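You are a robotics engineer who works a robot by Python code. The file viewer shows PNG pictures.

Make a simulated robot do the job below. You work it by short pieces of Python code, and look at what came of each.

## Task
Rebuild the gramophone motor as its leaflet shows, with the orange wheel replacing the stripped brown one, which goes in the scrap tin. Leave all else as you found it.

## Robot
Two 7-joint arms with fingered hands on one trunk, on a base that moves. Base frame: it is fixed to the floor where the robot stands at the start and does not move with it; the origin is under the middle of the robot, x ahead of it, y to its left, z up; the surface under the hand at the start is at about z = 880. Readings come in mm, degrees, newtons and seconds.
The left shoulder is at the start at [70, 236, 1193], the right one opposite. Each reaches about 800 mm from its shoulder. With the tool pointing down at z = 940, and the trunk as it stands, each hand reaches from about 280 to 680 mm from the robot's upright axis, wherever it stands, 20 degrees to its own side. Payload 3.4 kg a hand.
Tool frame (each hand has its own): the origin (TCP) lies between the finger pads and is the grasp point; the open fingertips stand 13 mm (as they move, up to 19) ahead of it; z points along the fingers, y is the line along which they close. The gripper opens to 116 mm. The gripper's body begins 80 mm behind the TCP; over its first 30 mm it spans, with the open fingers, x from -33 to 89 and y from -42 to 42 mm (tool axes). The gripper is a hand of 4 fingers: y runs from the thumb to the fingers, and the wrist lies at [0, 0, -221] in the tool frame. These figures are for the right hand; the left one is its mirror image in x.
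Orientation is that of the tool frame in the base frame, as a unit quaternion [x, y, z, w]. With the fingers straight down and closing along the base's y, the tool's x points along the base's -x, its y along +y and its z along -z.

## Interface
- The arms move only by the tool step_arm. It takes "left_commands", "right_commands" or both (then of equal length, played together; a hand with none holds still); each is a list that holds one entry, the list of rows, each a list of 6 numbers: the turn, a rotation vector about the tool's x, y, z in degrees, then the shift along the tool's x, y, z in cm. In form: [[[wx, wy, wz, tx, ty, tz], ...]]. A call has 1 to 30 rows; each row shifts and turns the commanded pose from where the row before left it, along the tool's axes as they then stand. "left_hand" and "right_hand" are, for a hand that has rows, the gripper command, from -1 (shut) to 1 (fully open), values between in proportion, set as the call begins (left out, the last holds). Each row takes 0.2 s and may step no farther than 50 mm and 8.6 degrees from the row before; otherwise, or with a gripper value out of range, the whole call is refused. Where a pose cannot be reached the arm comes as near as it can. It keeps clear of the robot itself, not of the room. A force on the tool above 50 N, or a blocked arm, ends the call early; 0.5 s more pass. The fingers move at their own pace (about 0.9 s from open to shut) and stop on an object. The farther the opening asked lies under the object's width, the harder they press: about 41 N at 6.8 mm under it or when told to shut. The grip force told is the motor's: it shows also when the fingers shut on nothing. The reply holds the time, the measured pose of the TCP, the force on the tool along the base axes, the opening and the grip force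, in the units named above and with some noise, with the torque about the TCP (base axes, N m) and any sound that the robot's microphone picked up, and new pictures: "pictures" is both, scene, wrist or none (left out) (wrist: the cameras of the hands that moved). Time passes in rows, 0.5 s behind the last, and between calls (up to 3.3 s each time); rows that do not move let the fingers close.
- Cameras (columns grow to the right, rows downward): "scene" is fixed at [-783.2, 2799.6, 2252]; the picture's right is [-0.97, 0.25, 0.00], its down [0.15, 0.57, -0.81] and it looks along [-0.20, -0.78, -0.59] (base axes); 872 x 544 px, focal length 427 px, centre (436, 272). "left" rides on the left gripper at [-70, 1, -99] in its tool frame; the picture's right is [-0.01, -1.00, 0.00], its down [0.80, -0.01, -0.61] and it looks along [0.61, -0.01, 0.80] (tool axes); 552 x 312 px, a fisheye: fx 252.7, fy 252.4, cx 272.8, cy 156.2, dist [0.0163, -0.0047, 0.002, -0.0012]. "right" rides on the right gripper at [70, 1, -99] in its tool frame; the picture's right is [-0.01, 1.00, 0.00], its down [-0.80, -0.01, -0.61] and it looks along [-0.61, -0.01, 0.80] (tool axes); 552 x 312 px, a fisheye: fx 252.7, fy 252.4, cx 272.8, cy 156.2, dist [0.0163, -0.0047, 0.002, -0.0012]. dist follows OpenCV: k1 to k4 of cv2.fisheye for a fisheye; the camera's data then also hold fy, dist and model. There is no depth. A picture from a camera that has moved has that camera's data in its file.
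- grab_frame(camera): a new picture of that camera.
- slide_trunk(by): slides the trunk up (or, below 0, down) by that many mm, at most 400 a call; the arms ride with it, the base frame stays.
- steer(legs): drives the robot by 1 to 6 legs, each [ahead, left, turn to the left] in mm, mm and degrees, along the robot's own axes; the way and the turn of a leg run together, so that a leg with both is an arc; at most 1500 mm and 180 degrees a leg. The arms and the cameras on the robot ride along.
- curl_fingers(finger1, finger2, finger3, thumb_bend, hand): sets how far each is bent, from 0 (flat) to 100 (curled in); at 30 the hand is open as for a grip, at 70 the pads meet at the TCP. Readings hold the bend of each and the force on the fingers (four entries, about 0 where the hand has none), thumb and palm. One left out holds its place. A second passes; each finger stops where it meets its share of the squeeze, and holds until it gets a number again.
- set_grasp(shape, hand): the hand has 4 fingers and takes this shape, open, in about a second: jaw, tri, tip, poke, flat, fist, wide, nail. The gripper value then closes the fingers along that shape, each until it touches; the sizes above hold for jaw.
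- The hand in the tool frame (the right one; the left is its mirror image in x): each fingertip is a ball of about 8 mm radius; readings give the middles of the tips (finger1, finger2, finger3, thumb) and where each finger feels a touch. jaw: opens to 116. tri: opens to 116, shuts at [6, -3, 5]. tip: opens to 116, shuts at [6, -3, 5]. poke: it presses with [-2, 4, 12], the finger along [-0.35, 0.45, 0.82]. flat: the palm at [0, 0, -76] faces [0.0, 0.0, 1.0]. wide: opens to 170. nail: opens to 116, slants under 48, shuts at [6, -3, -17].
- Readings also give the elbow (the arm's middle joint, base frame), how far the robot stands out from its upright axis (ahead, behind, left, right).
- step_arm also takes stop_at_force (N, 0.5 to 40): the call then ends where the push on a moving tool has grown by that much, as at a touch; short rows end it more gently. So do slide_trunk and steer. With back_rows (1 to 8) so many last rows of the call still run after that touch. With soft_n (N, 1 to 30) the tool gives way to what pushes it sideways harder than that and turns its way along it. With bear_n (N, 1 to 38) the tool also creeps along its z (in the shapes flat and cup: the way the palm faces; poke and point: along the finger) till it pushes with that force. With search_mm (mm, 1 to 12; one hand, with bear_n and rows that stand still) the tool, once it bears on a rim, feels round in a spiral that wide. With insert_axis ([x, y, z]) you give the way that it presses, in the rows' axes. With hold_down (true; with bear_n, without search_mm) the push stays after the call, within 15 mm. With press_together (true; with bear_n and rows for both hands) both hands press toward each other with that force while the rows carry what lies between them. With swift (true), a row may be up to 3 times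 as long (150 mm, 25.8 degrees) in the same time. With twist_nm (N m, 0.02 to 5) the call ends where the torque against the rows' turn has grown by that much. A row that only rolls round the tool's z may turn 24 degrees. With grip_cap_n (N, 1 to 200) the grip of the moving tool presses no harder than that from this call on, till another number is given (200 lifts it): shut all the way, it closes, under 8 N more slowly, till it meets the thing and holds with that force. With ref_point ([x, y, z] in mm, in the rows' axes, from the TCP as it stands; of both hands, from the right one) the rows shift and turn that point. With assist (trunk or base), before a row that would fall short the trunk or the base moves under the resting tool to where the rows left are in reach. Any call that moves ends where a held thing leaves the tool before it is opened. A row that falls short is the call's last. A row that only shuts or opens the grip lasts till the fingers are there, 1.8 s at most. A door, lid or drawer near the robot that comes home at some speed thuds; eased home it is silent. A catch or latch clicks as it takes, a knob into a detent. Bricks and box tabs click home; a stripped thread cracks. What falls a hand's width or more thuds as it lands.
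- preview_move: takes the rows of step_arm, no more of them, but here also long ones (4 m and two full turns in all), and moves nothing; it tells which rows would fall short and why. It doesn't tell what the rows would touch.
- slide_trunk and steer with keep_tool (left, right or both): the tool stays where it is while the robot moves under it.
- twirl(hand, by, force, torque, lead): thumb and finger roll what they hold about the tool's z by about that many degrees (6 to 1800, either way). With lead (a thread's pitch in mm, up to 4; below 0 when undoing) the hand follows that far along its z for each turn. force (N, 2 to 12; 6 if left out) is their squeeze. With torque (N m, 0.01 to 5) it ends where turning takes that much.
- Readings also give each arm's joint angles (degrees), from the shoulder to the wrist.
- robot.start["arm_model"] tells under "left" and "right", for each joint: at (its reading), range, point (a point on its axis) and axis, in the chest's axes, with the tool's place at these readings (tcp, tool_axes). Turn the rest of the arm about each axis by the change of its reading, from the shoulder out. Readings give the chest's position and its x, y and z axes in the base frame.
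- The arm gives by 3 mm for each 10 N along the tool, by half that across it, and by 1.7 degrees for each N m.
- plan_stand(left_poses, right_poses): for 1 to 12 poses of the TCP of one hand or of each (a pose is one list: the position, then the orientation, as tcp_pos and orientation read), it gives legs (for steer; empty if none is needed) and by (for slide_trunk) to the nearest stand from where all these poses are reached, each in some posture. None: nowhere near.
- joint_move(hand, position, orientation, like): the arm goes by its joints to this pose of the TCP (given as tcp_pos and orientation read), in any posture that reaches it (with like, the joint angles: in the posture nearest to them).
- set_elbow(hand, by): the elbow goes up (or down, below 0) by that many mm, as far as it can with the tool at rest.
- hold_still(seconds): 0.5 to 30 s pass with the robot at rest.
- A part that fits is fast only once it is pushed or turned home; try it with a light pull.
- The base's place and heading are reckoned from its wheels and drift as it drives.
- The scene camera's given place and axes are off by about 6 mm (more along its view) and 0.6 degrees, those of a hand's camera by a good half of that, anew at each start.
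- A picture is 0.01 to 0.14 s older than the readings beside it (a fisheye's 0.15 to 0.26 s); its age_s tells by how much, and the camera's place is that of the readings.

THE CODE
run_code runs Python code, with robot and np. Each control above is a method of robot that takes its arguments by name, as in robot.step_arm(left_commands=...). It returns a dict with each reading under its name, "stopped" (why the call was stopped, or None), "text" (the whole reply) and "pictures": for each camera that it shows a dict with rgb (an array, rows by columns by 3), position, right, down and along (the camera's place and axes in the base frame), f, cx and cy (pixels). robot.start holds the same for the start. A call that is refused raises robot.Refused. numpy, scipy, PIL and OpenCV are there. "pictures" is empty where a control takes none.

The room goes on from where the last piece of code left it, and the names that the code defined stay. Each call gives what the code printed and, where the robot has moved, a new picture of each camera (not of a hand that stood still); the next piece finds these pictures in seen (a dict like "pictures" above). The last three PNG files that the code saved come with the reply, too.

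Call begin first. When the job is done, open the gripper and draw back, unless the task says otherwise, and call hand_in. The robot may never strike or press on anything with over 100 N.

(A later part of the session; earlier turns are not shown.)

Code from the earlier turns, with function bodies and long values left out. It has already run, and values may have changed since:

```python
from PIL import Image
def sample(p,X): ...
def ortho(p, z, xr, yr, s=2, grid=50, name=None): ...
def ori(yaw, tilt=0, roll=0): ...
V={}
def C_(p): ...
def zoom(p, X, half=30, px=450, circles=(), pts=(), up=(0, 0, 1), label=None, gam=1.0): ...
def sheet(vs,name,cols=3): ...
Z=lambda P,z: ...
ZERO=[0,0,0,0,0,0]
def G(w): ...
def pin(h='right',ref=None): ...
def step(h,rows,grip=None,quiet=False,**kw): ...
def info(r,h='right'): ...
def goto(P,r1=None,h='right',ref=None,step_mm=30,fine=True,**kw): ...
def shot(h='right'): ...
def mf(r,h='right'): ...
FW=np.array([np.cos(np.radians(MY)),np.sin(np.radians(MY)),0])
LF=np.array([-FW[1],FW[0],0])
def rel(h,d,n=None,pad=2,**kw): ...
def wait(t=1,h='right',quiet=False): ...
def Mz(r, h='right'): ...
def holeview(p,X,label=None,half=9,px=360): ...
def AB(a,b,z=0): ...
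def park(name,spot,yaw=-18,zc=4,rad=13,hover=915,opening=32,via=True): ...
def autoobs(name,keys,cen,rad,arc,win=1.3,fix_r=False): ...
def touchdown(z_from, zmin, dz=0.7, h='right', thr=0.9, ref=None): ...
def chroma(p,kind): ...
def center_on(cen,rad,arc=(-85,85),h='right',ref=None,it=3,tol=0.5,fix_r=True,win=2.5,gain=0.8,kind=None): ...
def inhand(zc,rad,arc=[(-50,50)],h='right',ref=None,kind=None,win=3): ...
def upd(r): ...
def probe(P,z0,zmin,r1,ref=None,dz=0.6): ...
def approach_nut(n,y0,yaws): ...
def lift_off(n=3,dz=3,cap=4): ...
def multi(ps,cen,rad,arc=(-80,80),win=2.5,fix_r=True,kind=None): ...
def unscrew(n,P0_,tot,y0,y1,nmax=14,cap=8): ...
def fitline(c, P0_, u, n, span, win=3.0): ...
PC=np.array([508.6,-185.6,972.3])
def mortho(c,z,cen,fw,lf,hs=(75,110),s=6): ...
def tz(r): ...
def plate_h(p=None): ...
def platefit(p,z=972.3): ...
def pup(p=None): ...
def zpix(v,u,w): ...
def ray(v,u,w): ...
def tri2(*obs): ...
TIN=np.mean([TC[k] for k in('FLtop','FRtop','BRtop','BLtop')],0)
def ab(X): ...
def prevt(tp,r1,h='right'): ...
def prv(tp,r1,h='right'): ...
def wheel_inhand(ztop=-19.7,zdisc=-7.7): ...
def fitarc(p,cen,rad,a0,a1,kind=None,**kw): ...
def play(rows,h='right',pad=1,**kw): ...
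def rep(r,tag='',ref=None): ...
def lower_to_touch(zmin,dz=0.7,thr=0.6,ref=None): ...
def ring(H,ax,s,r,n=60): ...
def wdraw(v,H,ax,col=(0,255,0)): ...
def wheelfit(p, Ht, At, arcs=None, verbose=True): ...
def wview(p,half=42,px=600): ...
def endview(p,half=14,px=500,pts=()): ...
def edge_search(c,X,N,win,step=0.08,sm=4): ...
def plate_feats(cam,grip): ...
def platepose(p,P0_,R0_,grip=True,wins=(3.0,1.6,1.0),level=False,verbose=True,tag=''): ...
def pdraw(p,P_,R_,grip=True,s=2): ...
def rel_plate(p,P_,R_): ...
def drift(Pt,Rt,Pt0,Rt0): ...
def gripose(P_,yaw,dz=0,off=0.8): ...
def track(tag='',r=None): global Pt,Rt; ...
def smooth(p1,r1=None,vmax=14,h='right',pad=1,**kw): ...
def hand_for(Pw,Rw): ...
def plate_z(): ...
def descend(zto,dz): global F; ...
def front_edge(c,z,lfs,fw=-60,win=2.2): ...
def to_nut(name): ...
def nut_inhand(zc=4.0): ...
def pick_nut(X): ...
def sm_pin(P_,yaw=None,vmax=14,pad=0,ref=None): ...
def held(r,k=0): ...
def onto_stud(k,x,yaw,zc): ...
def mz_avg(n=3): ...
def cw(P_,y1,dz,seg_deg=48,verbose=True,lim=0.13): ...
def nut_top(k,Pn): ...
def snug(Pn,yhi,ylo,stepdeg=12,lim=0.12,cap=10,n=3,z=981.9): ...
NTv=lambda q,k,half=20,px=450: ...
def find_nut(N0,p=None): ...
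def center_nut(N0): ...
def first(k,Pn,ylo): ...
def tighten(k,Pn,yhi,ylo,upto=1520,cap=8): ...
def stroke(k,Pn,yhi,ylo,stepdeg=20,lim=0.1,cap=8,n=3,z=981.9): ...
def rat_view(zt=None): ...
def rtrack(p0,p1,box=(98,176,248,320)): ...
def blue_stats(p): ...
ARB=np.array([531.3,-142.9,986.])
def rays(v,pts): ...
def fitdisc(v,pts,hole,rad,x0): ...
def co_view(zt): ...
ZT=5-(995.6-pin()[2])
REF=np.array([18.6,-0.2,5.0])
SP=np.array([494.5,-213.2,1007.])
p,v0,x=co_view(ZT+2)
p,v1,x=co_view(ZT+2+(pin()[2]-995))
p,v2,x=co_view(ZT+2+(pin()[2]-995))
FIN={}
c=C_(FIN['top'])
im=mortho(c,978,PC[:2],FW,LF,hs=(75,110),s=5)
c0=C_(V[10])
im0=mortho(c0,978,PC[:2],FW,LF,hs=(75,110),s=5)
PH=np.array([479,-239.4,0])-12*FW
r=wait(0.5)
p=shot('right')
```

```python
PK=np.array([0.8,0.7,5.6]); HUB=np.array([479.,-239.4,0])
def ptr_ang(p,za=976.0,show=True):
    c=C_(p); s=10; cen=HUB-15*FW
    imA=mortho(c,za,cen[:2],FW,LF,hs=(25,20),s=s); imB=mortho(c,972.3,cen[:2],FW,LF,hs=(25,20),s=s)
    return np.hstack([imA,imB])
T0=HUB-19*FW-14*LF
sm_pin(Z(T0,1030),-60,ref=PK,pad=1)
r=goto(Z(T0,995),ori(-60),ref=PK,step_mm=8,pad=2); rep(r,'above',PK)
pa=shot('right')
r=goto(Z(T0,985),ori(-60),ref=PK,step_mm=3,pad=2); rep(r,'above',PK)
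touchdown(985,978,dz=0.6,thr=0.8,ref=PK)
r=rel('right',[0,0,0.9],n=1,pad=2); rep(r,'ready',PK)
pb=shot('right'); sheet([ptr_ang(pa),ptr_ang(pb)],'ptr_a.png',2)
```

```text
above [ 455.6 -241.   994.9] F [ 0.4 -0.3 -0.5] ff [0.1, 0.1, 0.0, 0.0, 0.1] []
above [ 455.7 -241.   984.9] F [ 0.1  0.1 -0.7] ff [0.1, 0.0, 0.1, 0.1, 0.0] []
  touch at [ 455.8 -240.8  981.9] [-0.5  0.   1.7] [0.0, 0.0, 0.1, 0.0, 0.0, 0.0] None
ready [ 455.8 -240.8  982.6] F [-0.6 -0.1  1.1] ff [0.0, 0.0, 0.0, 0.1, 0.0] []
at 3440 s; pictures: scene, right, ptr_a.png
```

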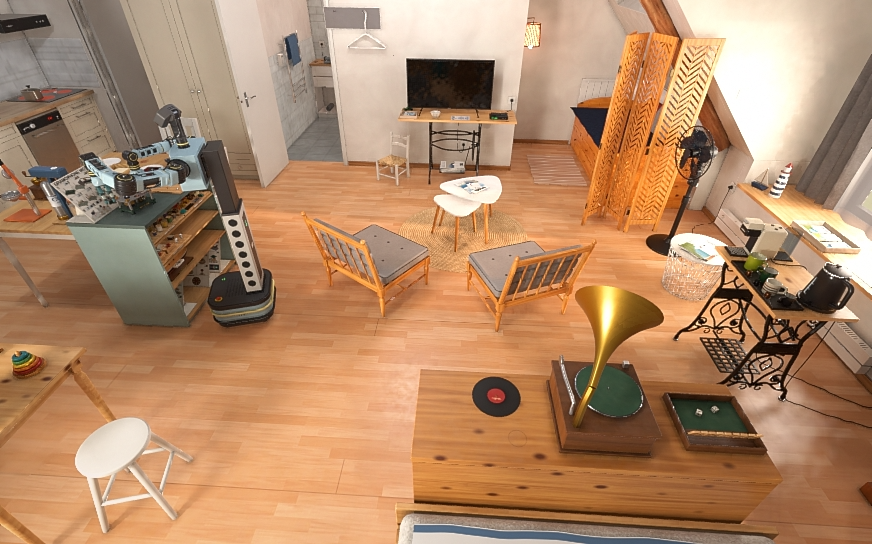

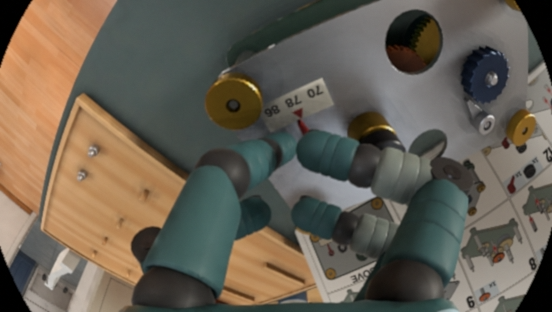

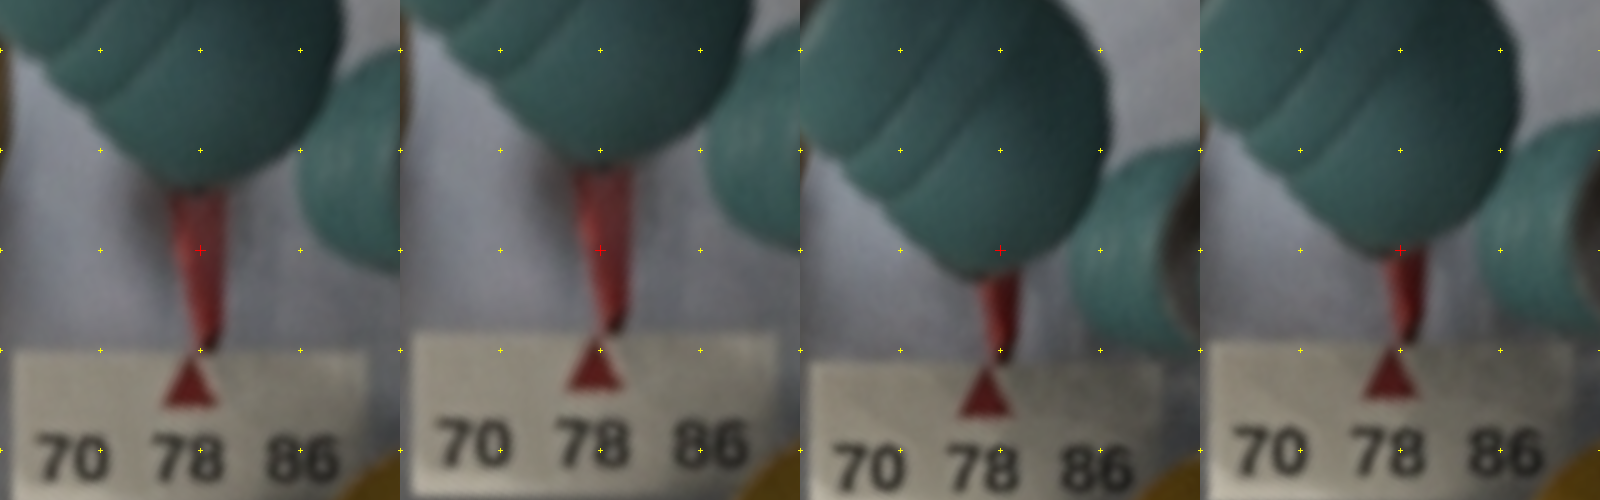

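```python
def fm(n=3):
    Fs=[];Ms=[]
    for i in range(n): r=wait(0.5,quiet=True); Fs.append(mf(r)); Ms.append(r['right_moment'])
    print(pin('right',PK),'F',np.round(np.mean(Fs,0),2).tolist(),'M',np.round(np.mean(Ms,0),3).tolist(),r['right_finger forces'],r.get('right_touch'),r['right_fingertips'][3])
fm(4)
for i in range(3):
    r=rel('right',[0,0,1.0],n=1,pad=2); fm(4)
```

```text
[ 455.8 -240.8  982.6] F [-0.62, 0.11, 1.52] M [0.002, 0.01, -0.01] [0.0, 0.1, 0.1, 0.0, 0.1, 0.1] None [0.6, 1.2, 6.1]
[ 455.7 -240.7  983.3] F [0.1, 0.09, -0.02] M [-0.002, 0.005, -0.008] [0.0, 0.0, 0.1, 0.1, 0.1, 0.0] None [0.6, 1.2, 6.1]
[ 455.7 -240.8  984.3] F [-0.14, 0.02, -0.07] M [0.005, -0.003, -0.008] [0.1, 0.0, 0.0, 0.0, 0.0, 0.0] None [0.6, 1.2, 6.1]
[ 455.7 -240.9  985.4] F [-0.08, 0.15, -0.05] M [0.0, -0.008, 0.005] [0.0, 0.0, 0.1, 0.0, 0.0, 0.0] None [0.6, 1.2, 6.1]
at 3450 s; pictures: scene, right
```

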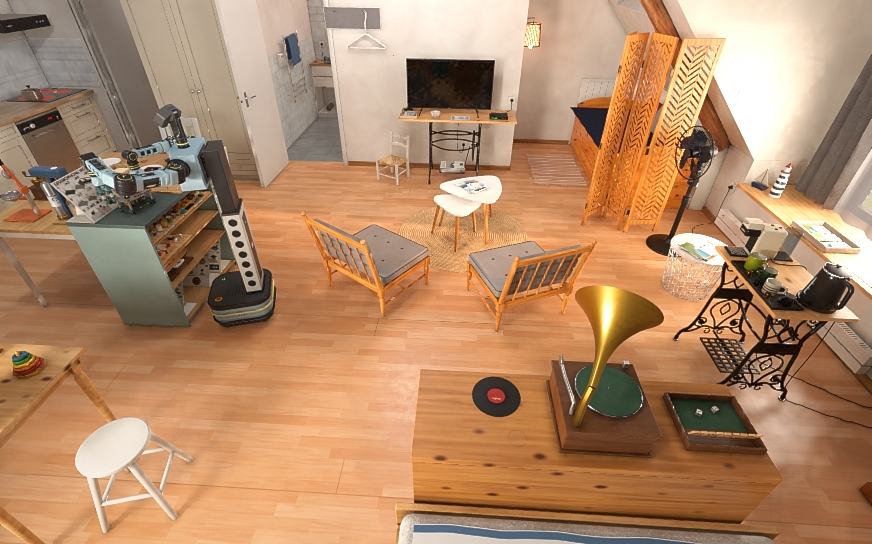

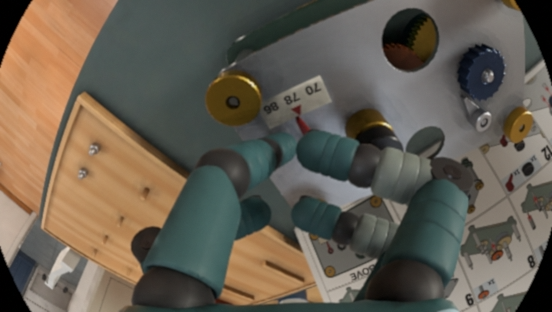

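```python
def ptr_off(p,z=973.5):
    c=C_(p); s=10; a=np.arange(-14,-34,-1/s); b=np.arange(8,-8,-1/s)
    X=Z(HUB,z)+a[:,None,None]*FW+b[None,:,None]*LF; im=sample(c,X).astype(float)
    red=np.clip((im[...,0]-0.5*(im[...,1]+im[...,2]))/(im.sum(-1)+10)-0.06,0,None)
    prof=red.sum(1); lat=(red*b).sum(1)/np.maximum(prof,1e-6)
    end=np.nonzero(prof>0.3*prof[a<-25].max())[0].max()   # base of the triangle
    m=slice(end-30,end-5); t=slice(end-95,end-70)
    return (red[t]*b).sum()/red[t].sum()-(red[m]*b).sum()/red[m].sum()
print('front view now',ptr_off(FIN['ptr']),'original',ptr_off(V[10]))
r=goto(Z(T0,983.6),ori(-60),ref=PK,pad=2)
o0=ptr_off(shot('right')); print('start',o0)
for i in range(24):
    r=rel('right',LF*(1.0 if i<4 else 0.5),n=1,pad=3); p=shot('right'); o=ptr_off(p); F=mf(r)
    print('  lat %.1f z %.1f off %.2f'%((pin('right',PK)-HUB)@LF,pin('right',PK)[2],o),F)
    if o>o0+0.45 or np.linalg.norm(F)>2.5: break
sheet([ptr_ang(p)],'ptr_b.png',1)
```

```text
front view now -1.498689203920557 original -0.41200180181043133
start -1.6838276154145009
  lat -13.1 z 983.6 off -1.76 [ 0.1 -0.  -0.1]
  lat -12.1 z 983.6 off -1.82 [-0.1 -0.3 -0.7]
  lat -11.0 z 983.7 off -1.86 [ 0.3 -0.3  0.2]
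  lat -10.1 z 983.7 off -1.87 [-0.1 -0.2 -0. ]
  lat -9.6 z 983.7 off -1.86 [-0.1 -0.2  0.1]
  lat -9.1 z 983.7 off -1.85 [-0.3  0.3 -0. ]
  lat -8.6 z 983.7 off -1.84 [0.2 0.2 0.5]
  lat -8.1 z 983.7 off -1.87 [ 0.1 -0.1 -0. ]
  lat -7.6 z 983.7 off -1.90 [ 0.  -0.1 -0. ]
  lat -7.1 z 983.7 off -1.89 [-0.  -0.1  0.1]
  lat -6.6 z 983.7 off -1.92 [ 0.1 -0.2  0.3]
  lat -6.1 z 983.7 off -1.85 [ 0.  -0.2  0.1]
  lat -5.6 z 983.7 off -1.24 [0.2 0.2 0.2]
  lat -5.1 z 983.7 off -1.23 [ 0.  -0.3  0.3]
at 3471 s; pictures: scene, right, ptr_b.png
```

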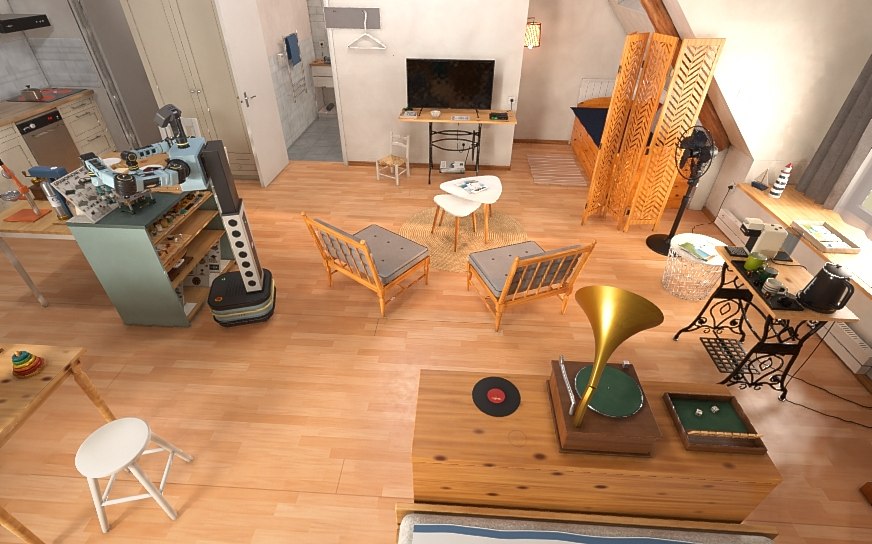

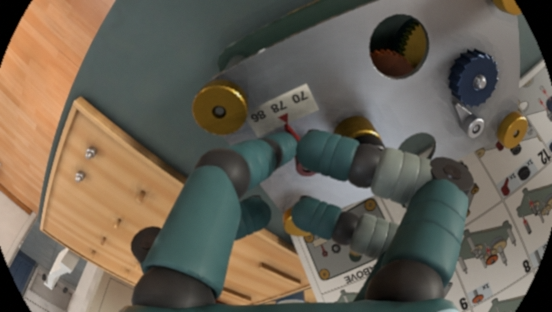

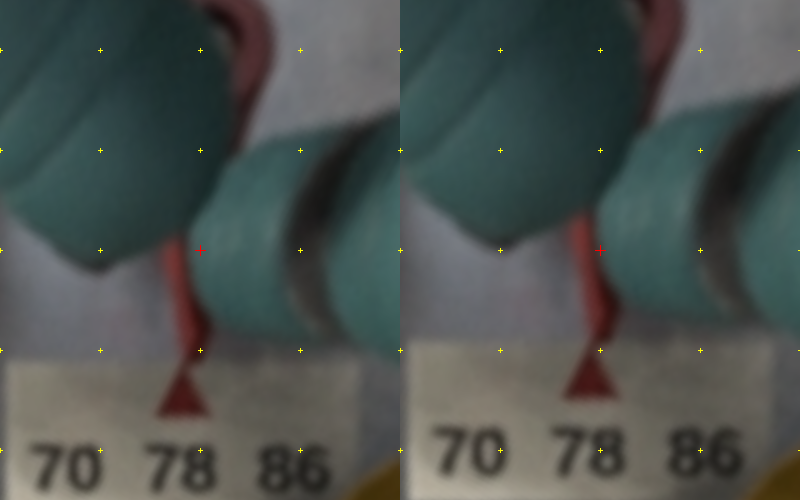

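```python
for i in range(6):
    r=rel('right',LF*0.3,n=1,pad=3); p=shot('right'); o=ptr_off(p); F=mf(r)
    print('  lat %.1f z %.1f off %.2f'%((pin('right',PK)-HUB)@LF,pin('right',PK)[2],o),F)
    if o>-0.7 or np.linalg.norm(F)>2.0: break
r=rel('right',-LF*4,n=3,pad=1); r=rel('right',[0,0,8],n=2,pad=1)
r=goto(Z(HUB-12*FW-4*LF,1025),ori(-60),ref=PK,step_mm=10,pad=1)
sm_pin(Z(HUB-2*FW,1030),-32.55,ref=PK,pad=2)
p=shot('right'); print('front',ptr_off(p),(p['position']-HUB)@LF); sheet([ptr_ang(p)],'ptr_c.png',1)
```

```text
lat -4.8 z 983.7 off -1.12 [-0.3 -0.   0.4]
  lat -4.5 z 983.7 off -0.31 [-0.  0. -0.]
front 0.0947044264788458 -0.8797981808578897
at 3479 s; pictures: scene, right, ptr_c.png
```

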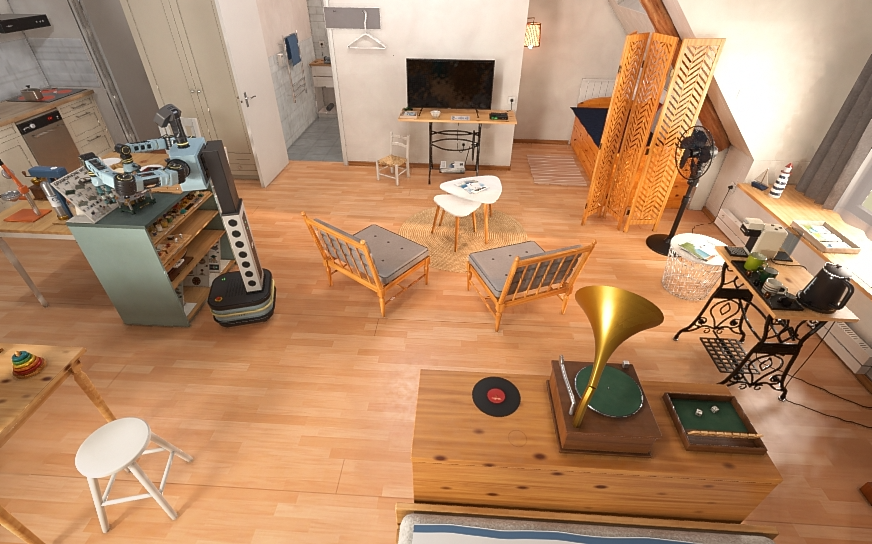

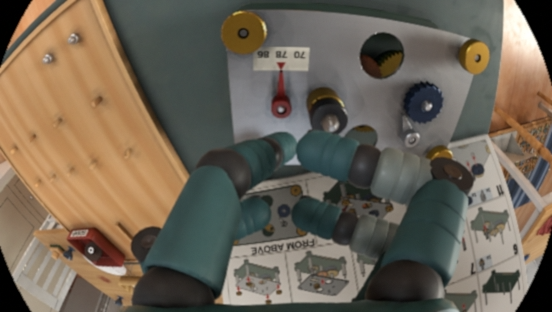

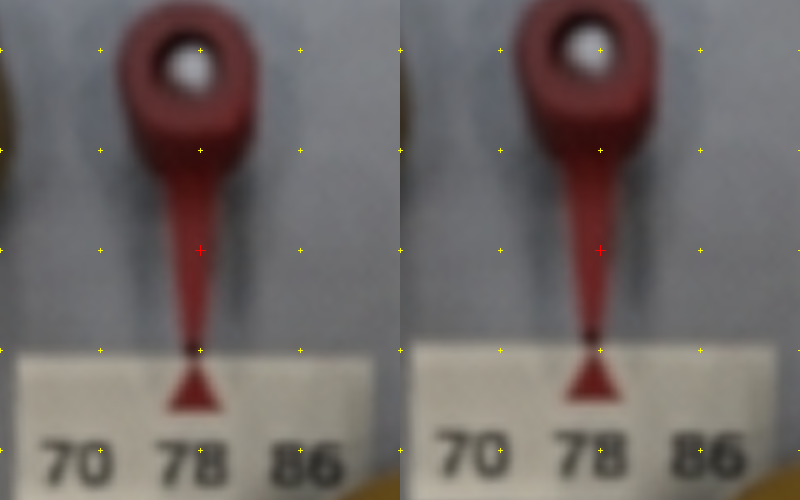

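```python
HUB2=HUB+0.7*LF
T1=HUB2-1.0*FW-6.3*LF
r=goto(Z(T1,1003),ori(-32.55),ref=PK,step_mm=6,pad=2)
r=goto(Z(T1,997.5),ori(-32.55),ref=PK,step_mm=3,pad=2); rep(r,'above',PK)
for i in range(16):
    r=rel('right',[0,0,-0.6],n=1,pad=2); F=mf(r); print('  ',pin('right',PK),F,r['right_moment'])
    if F[2]>6.5 or np.linalg.norm(F[:2])>3: break
p=shot('right'); v0=zoom(C_(p),Z(HUB,982),30,500,gam=0.7); print(ptr_off(p))
r=rel('right',[0,0,8],n=4,pad=1); r=goto(Z(HUB-2*FW,1030),ori(-32.55),ref=PK,step_mm=8,pad=2)
p=shot('right'); print('front',ptr_off(p)); Image.fromarray(np.hstack([v0['im'],ptr_ang(p)])).save('ptr_d.png')
```

```text
above [ 475.2 -243.6  997.4] F [-0.3 -0.1 -0.1] ff [0.0, 0.1, 0.0, 0.0, 0.1] []
   [ 475.3 -243.5  996.7] [ 0.2 -0.  -0.1] [0.01, 0.0, 0.0]
   [ 475.2 -243.5  996.1] [0.2 0.3 0.1] [0.03, -0.01, -0.01]
   [ 475.4 -243.6  995.5] [ 0.4 -0.1 -0.5] [0.0, 0.02, 0.02]
   [ 475.3 -243.5  995. ] [0.1 0.1 0.1] [0.01, 0.02, 0.0]
   [ 475.2 -243.5  994.5] [-0.   0.5 -0.1] [0.01, -0.03, 0.03]
   [ 475.3 -243.4  993.8] [-0.1  0.2 -0.1] [0.0, 0.0, 0.0]
   [ 475.4 -243.5  993.3] [ 0.2  0.1 -0. ] [-0.02, -0.01, -0.02]
   [ 475.6 -243.6  992.9] [-0.1  0.   0. ] [0.02, 0.0, 0.0]
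   [ 475.7 -243.5  992.2] [-0.3 -0.1  0.1] [-0.01, 0.01, 0.0]
   [ 475.8 -243.5  991.6] [ 0.  -0.2  0.7] [-0.04, -0.02, 0.02]
   [ 475.9 -243.4  991. ] [-0.7 -0.3  1.8] [0.02, 0.02, 0.02]
   [ 475.9 -243.4  990.4] [ 0.3 -0.2  2.6] [-0.03, 0.01, 0.01]
   [ 475.9 -243.4  989.8] [ 0.6 -0.4  3.5] [0.0, 0.01, 0.01]
   [ 475.9 -243.4  989.2] [-0.3 -0.2  5.3] [0.04, 0.04, 0.01]
   [ 475.9 -243.4  988.6] [-0.   0.1  5.7] [-0.02, -0.01, 0.0]
   [ 475.9 -243.4  988. ] [ 0.1 -0.6  6.2] [-0.02, 0.02, -0.01]
0.22346996088295343
front -0.6398420002587359
at 3498 s; pictures: scene, ptr_d.png
```

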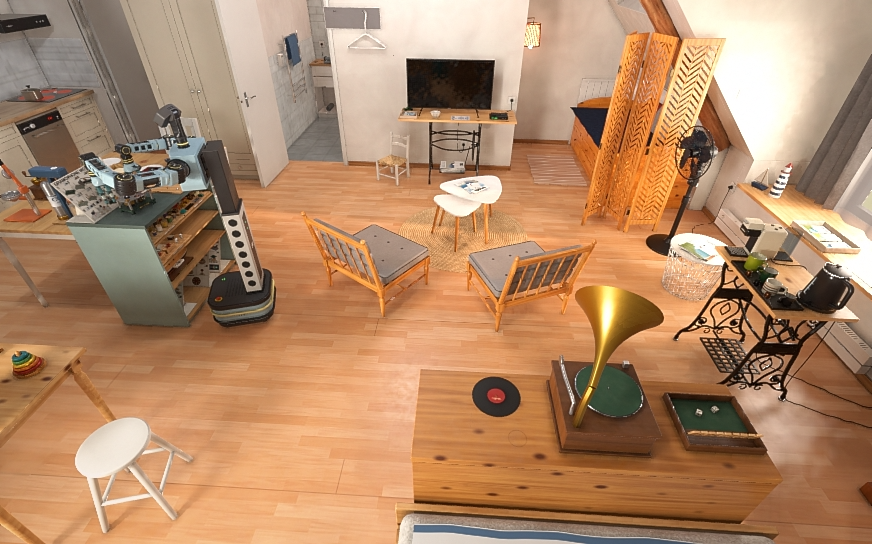

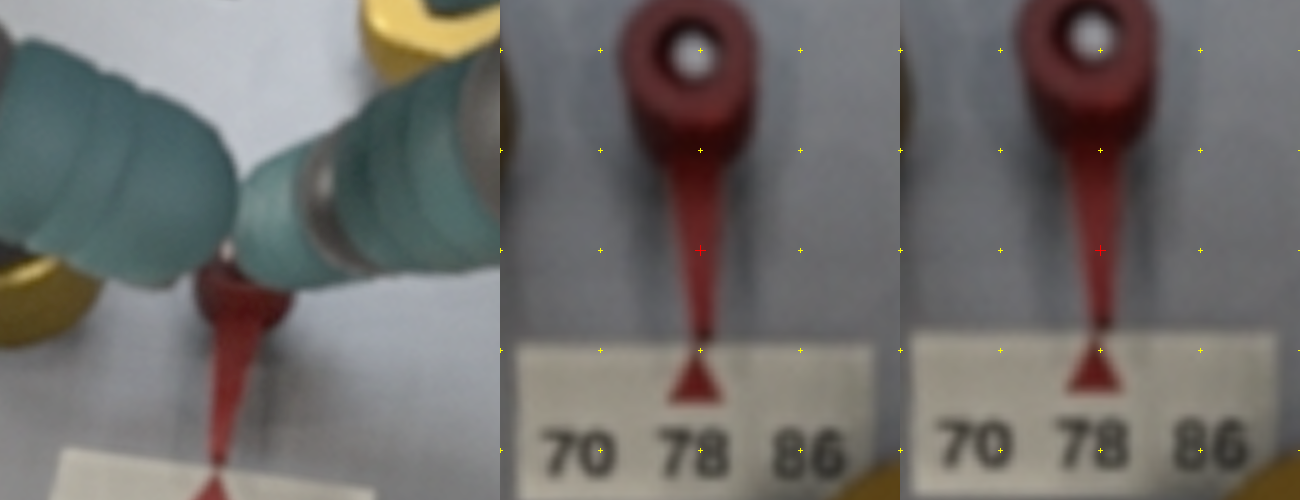

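```python
sm_pin([470,-200,1075],-32.55,pad=1)
r=upd(robot.set_grasp(shape='jaw',hand='right')); r=step('right',[ZERO]*3,grip=1,quiet=True)
for k in (0,1,2,3,5,6,7,8,9,10):
    a=V[k]
    if 'tcp' in a:
        M=a['rot'].as_matrix(); print(k,a.get('h'),a['tcp'],'z axis',np.round(M[:,2],2),'yaw %.0f'%np.degrees(np.arctan2(-M[1,0],-M[0,0])))
    else: print(k,a['position'])
```

```text
0 right [ 486.1 -166.1 1045.6] z axis [-0.2  0.1 -1. ] yaw -32
1 right [ 477.2 -205.  1047.6] z axis [-0.1 -0.1 -1. ] yaw 30
2 right [ 521.2 -143.1 1047.1] z axis [ 0.   0.2 -1. ] yaw -100
3 right [ 441.6 -139.7  989.8] z axis [ 0.4 -0.2 -0.9] yaw -32
5 right [ 338.3 -465.   991.2] z axis [-0.2  0.1 -1. ] yaw -18
6 right [ 338.  -585.4  996.1] z axis [-0.2  0.1 -1. ] yaw -18
7 right [ 379.9 -467.3  991.1] z axis [-0.   0.1 -1. ] yaw -90
8 [ 302.2 -294.3 1263. ]
9 right [ 507.6 -222.1 1036.4] z axis [ 0. -0. -1.] yaw -33
10 right [ 509.9 -223.1 1020.2] z axis [-0. -0. -1.] yaw -33
at 3501 s; pictures: scene, right
```

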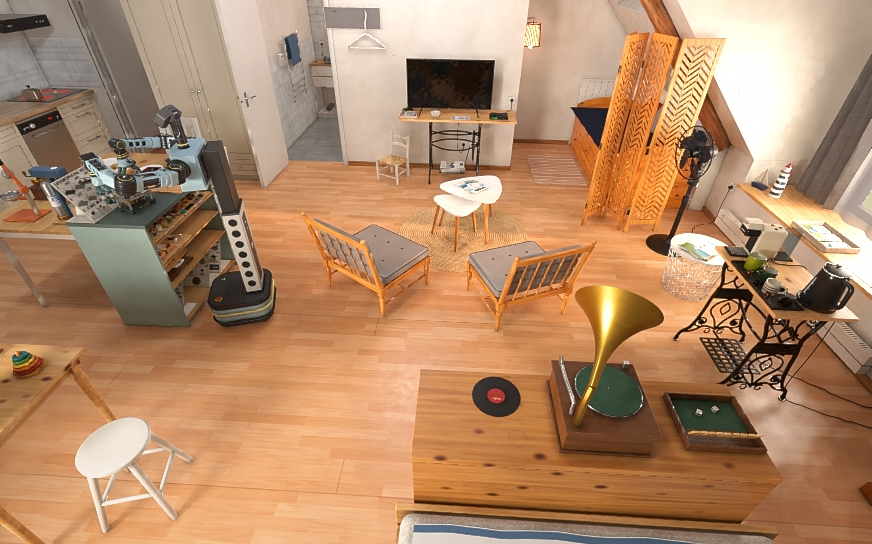

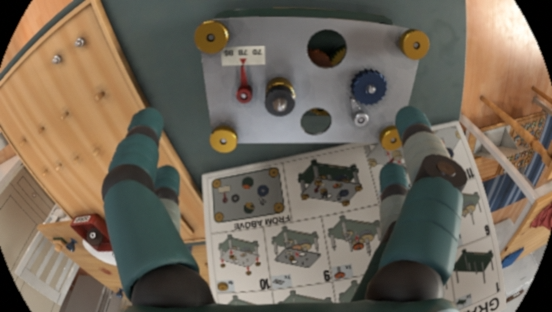

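```python
smooth(V[0]['tcp'],V[0]['rot'],vmax=15,pad=2); FIN[0]=shot('right')
smooth(V[3]['tcp']+[-10,6,55],V[3]['rot'],vmax=15,pad=1)
r=smooth(V[3]['tcp']+[-10,6,12],V[3]['rot'],vmax=8,pad=2); FIN[3]=shot('right'); print(mf(r))
r=smooth(V[3]['tcp']+[-10,6,70],V[3]['rot'],vmax=12,pad=1)
top=np.hstack([mortho(C_(q),980,PC[:2],FW,LF,hs=(72,105),s=4) for q in (V[0],FIN[0])])
low=np.hstack([zoom(C_(q),Z(PC-40*Z(FW,0)[:len(PC)],965),125,840,gam=0.8)['im'][130:640] for q in (V[3],FIN[3])])
Image.fromarray(np.vstack([top,low])).save('fin_d.png')
```

```text
[-0.3  0.  -0.2]
at 3513 s; pictures: scene, right, fin_d.png
```

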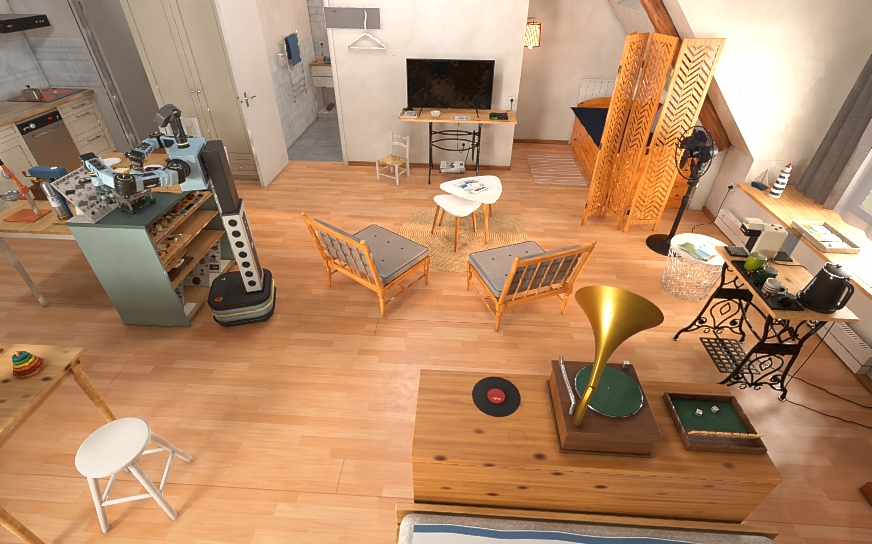

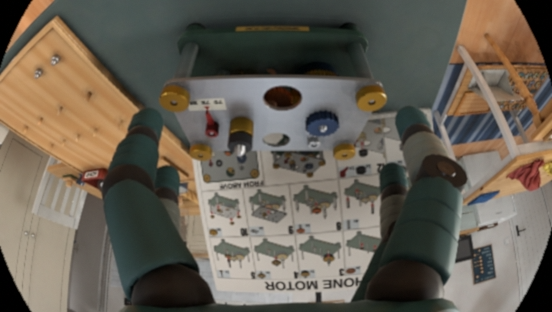

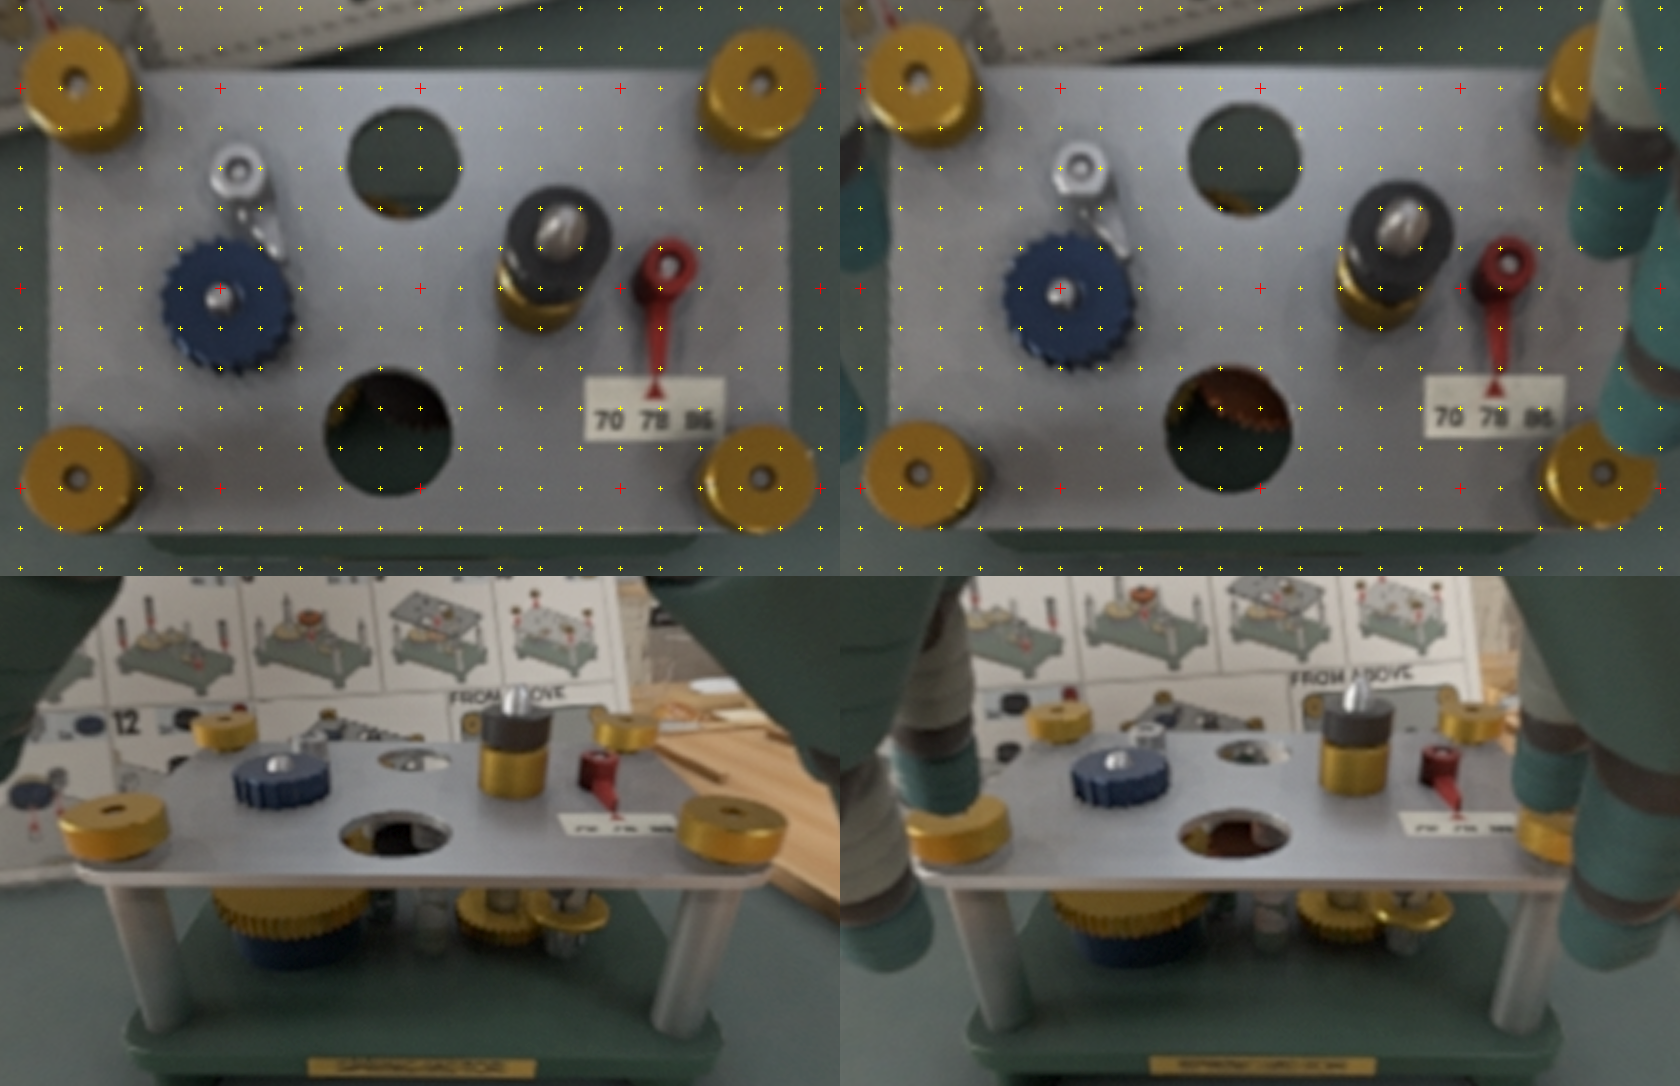

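```python
vs=[]
for q in (V[3],FIN[3]): vs.append(zoom(C_(q),Z(SP,990),24,450,gam=0.7))
for q in (V[0],FIN[0]): vs.append(zoom(C_(q),Z(SP,990),24,450,gam=0.7))
for q in (V[3],FIN[3]): vs.append(zoom(C_(q),Z(ARB,980),24,450,gam=0.7))
for q in (V[3],FIN[3]): vs.append(zoom(C_(q),Z(HUB,978),24,450,gam=0.7))
sheet(vs,'fin_e.png',4)
```

```text
at 3513 s; pictures: fin_e.png
```

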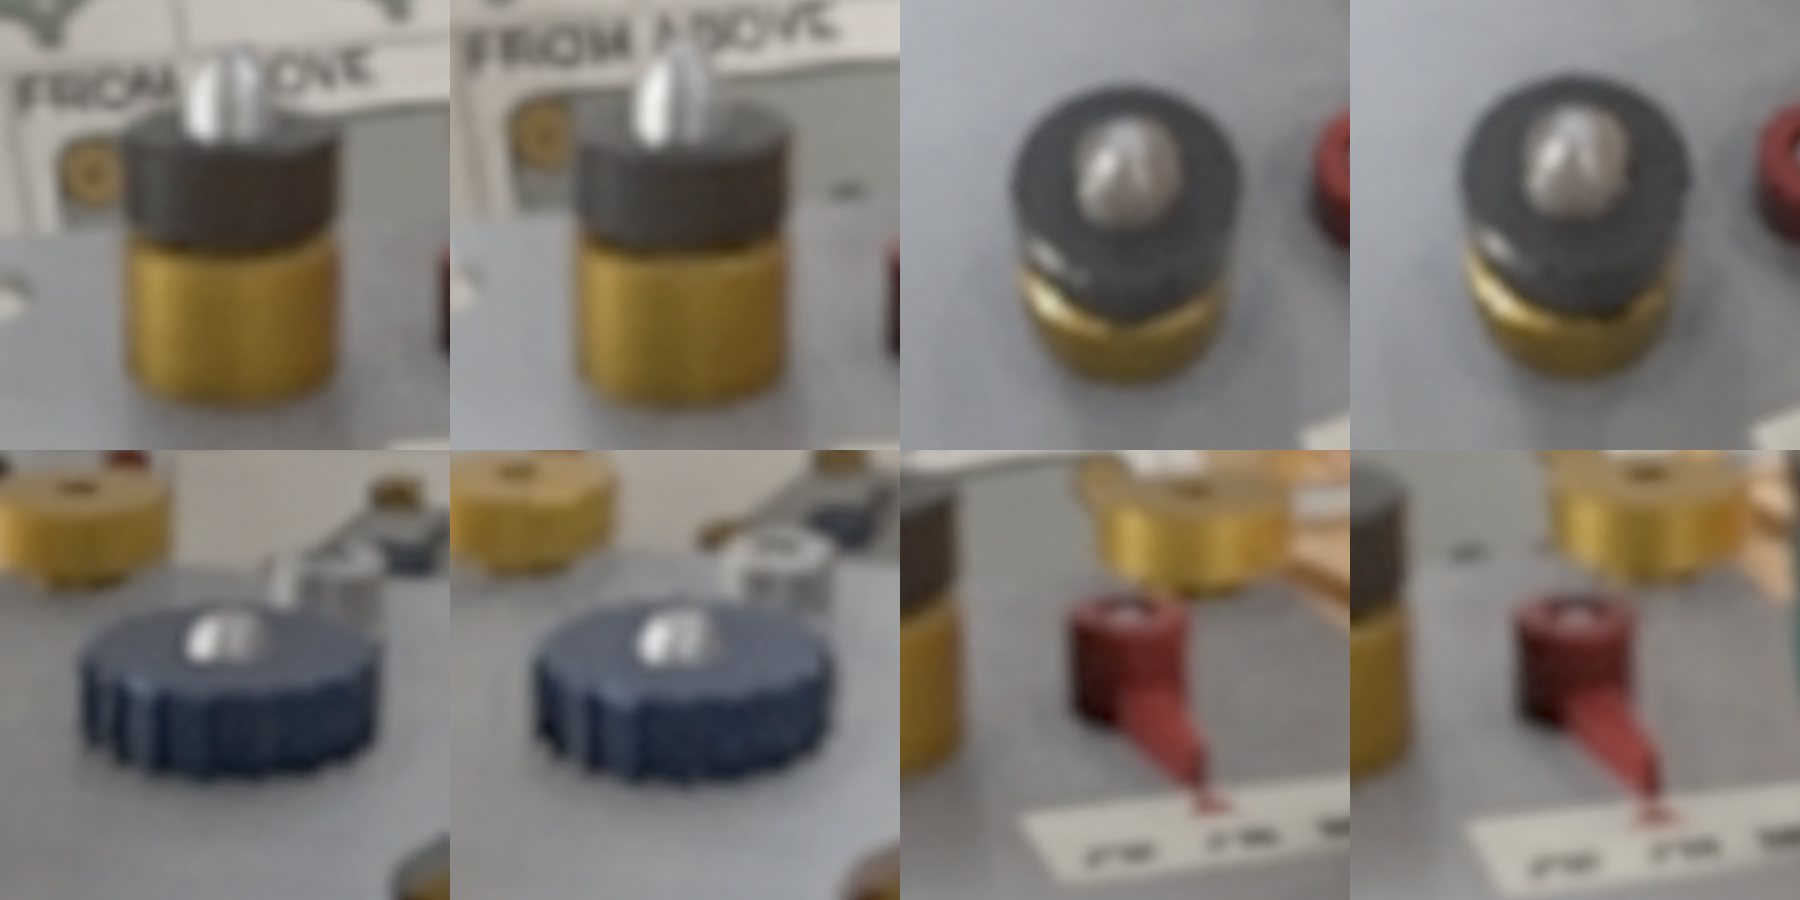

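```python
smooth(np.array([420,-260,1110.]),ori(-25),vmax=20,pad=1)
a=V['tin3']; print(a['tcp'],np.round(a['rot'].as_matrix()[:,2],2))
smooth(np.array([430,-520,1110.]),ori(-18),vmax=20,pad=2); p=shot('right'); FIN['tray']=p; c=C_(p)
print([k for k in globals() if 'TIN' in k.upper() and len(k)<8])
im=ortho(c,890,(180,680),(-800,-330),s=2,grid=0)
Image.fromarray(im).save('fin_f.png')
```

```text
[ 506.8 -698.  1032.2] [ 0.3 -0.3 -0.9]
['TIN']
at 3522 s; pictures: scene, right, fin_f.png
```

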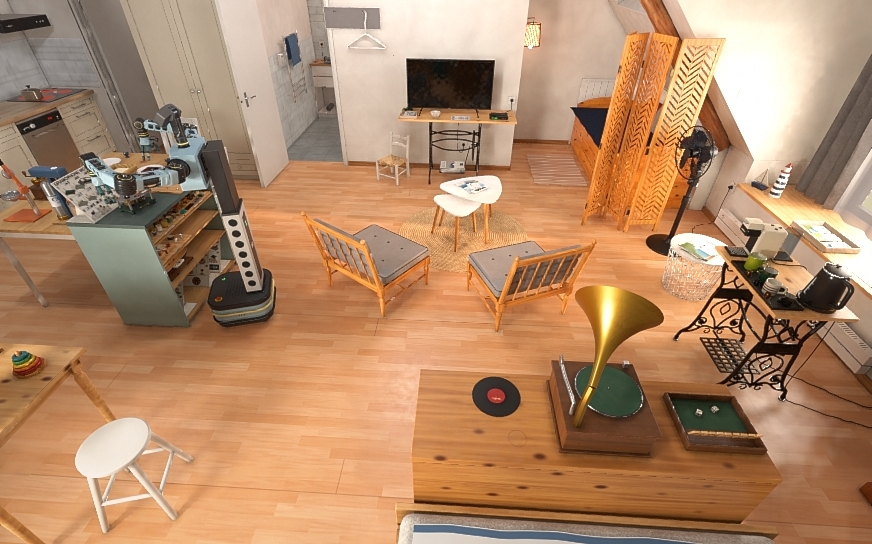

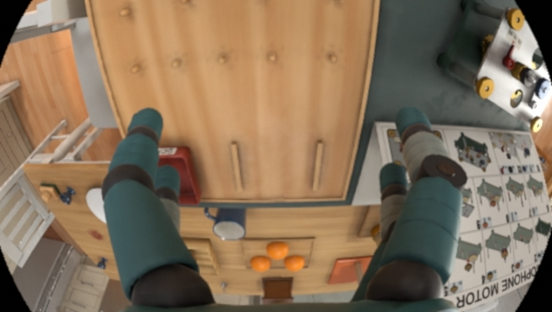

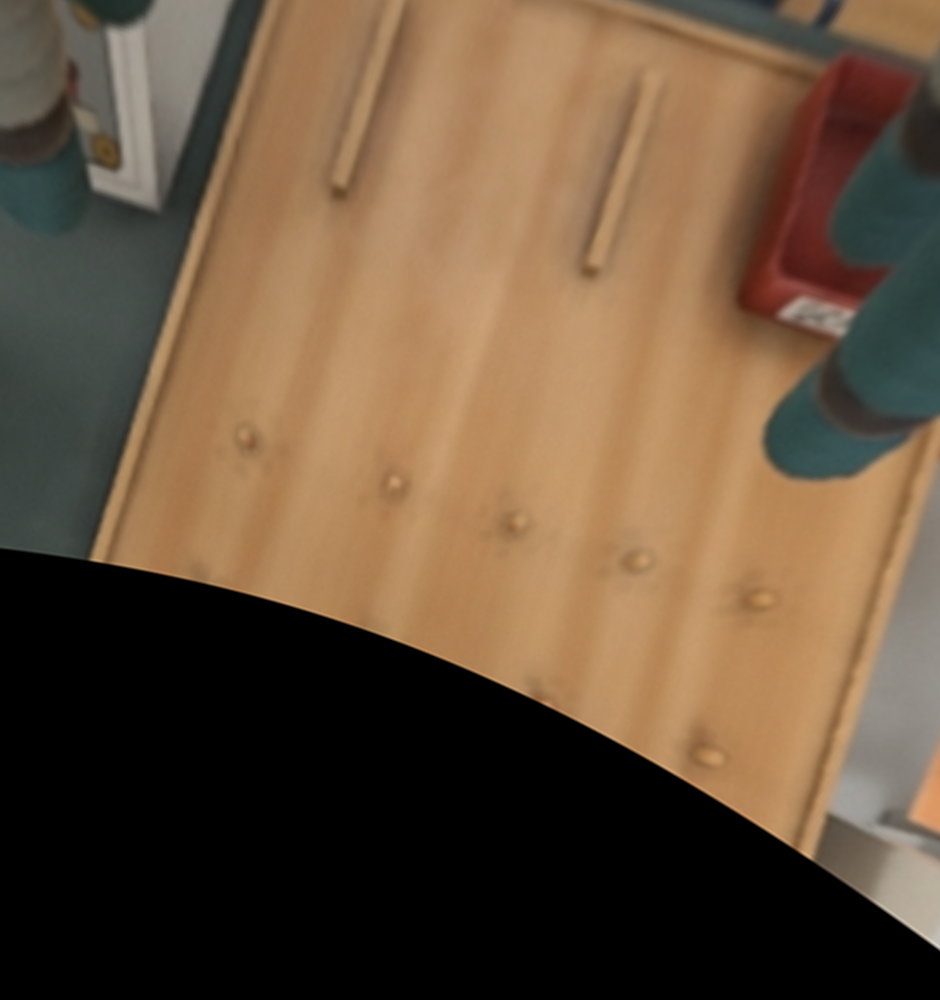

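```python
print(TIN)
smooth(np.array([450,-640,1090.]),ori(-50),vmax=18,pad=2); p=shot('right'); c=C_(p)
v0=zoom(c,Z(TIN,895),75,500,gam=0.7)
smooth(np.array([400,-430,1130.]),ori(-20),vmax=20,pad=1)
smooth(np.array([330,-330,1140.]),ori(-25),vmax=18,pad=2); p=shot('right'); c=C_(p)
r=step('right',[ZERO]*3,grip=1,quiet=True); info(r); print(r['left_tcp_pos'],r['left_grip_width'],r['left_contact_force'])
sheet([v0,zoom(c,[305,-415,892],75,500,gam=0.8)],'fin_g.png',2)
```

```text
[ 563.  -761.4  916.7]
r t 3533.6 pos [328.7, -329.3, 1139.6] yaw -25.1 F [0.07, -0.14, 0.06] M [-0.01, -0.02, 0.0] w 115.1 gf 0.1 ff [0.1, 0.0, 0.0, 0.0, 0.0, 0.0] stop None
[460.4, 228.6, 1148.3] 115.7 [0.6, 0.4, 0.0]
at 3534 s; pictures: scene, right, fin_g.png
```

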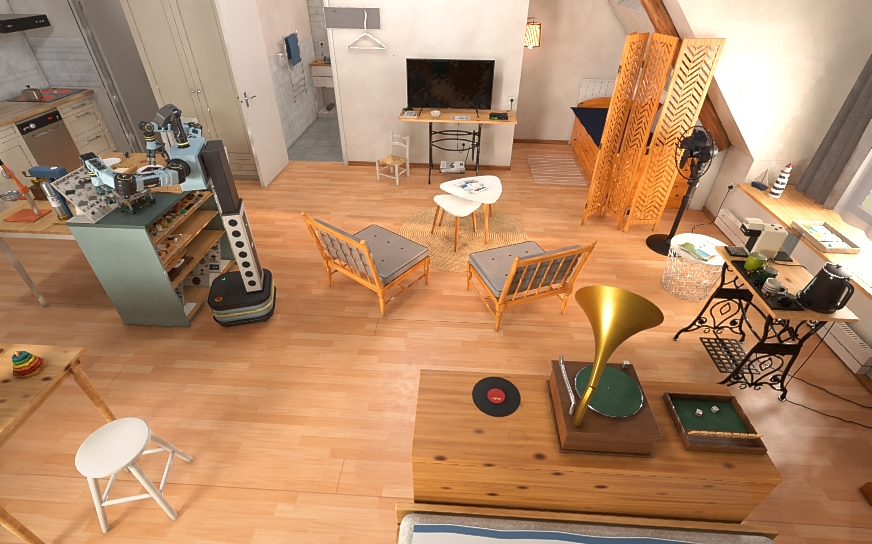

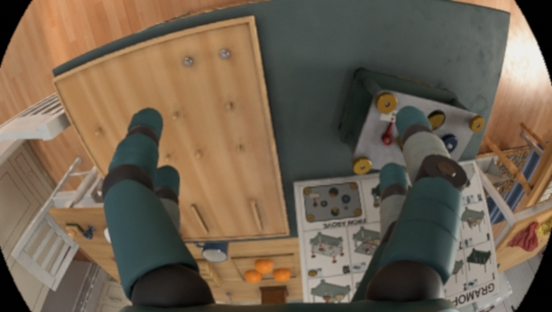

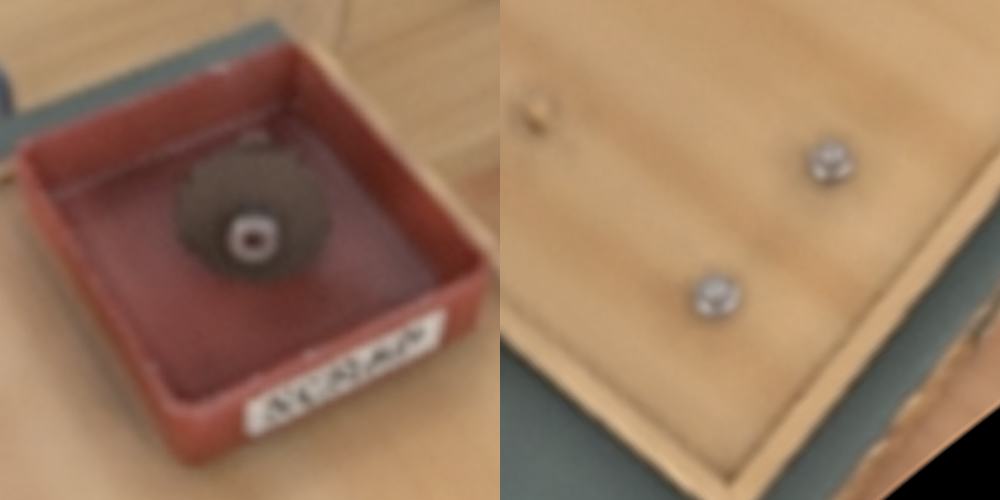

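Request:
hand_in()

```text
Handed in.
```

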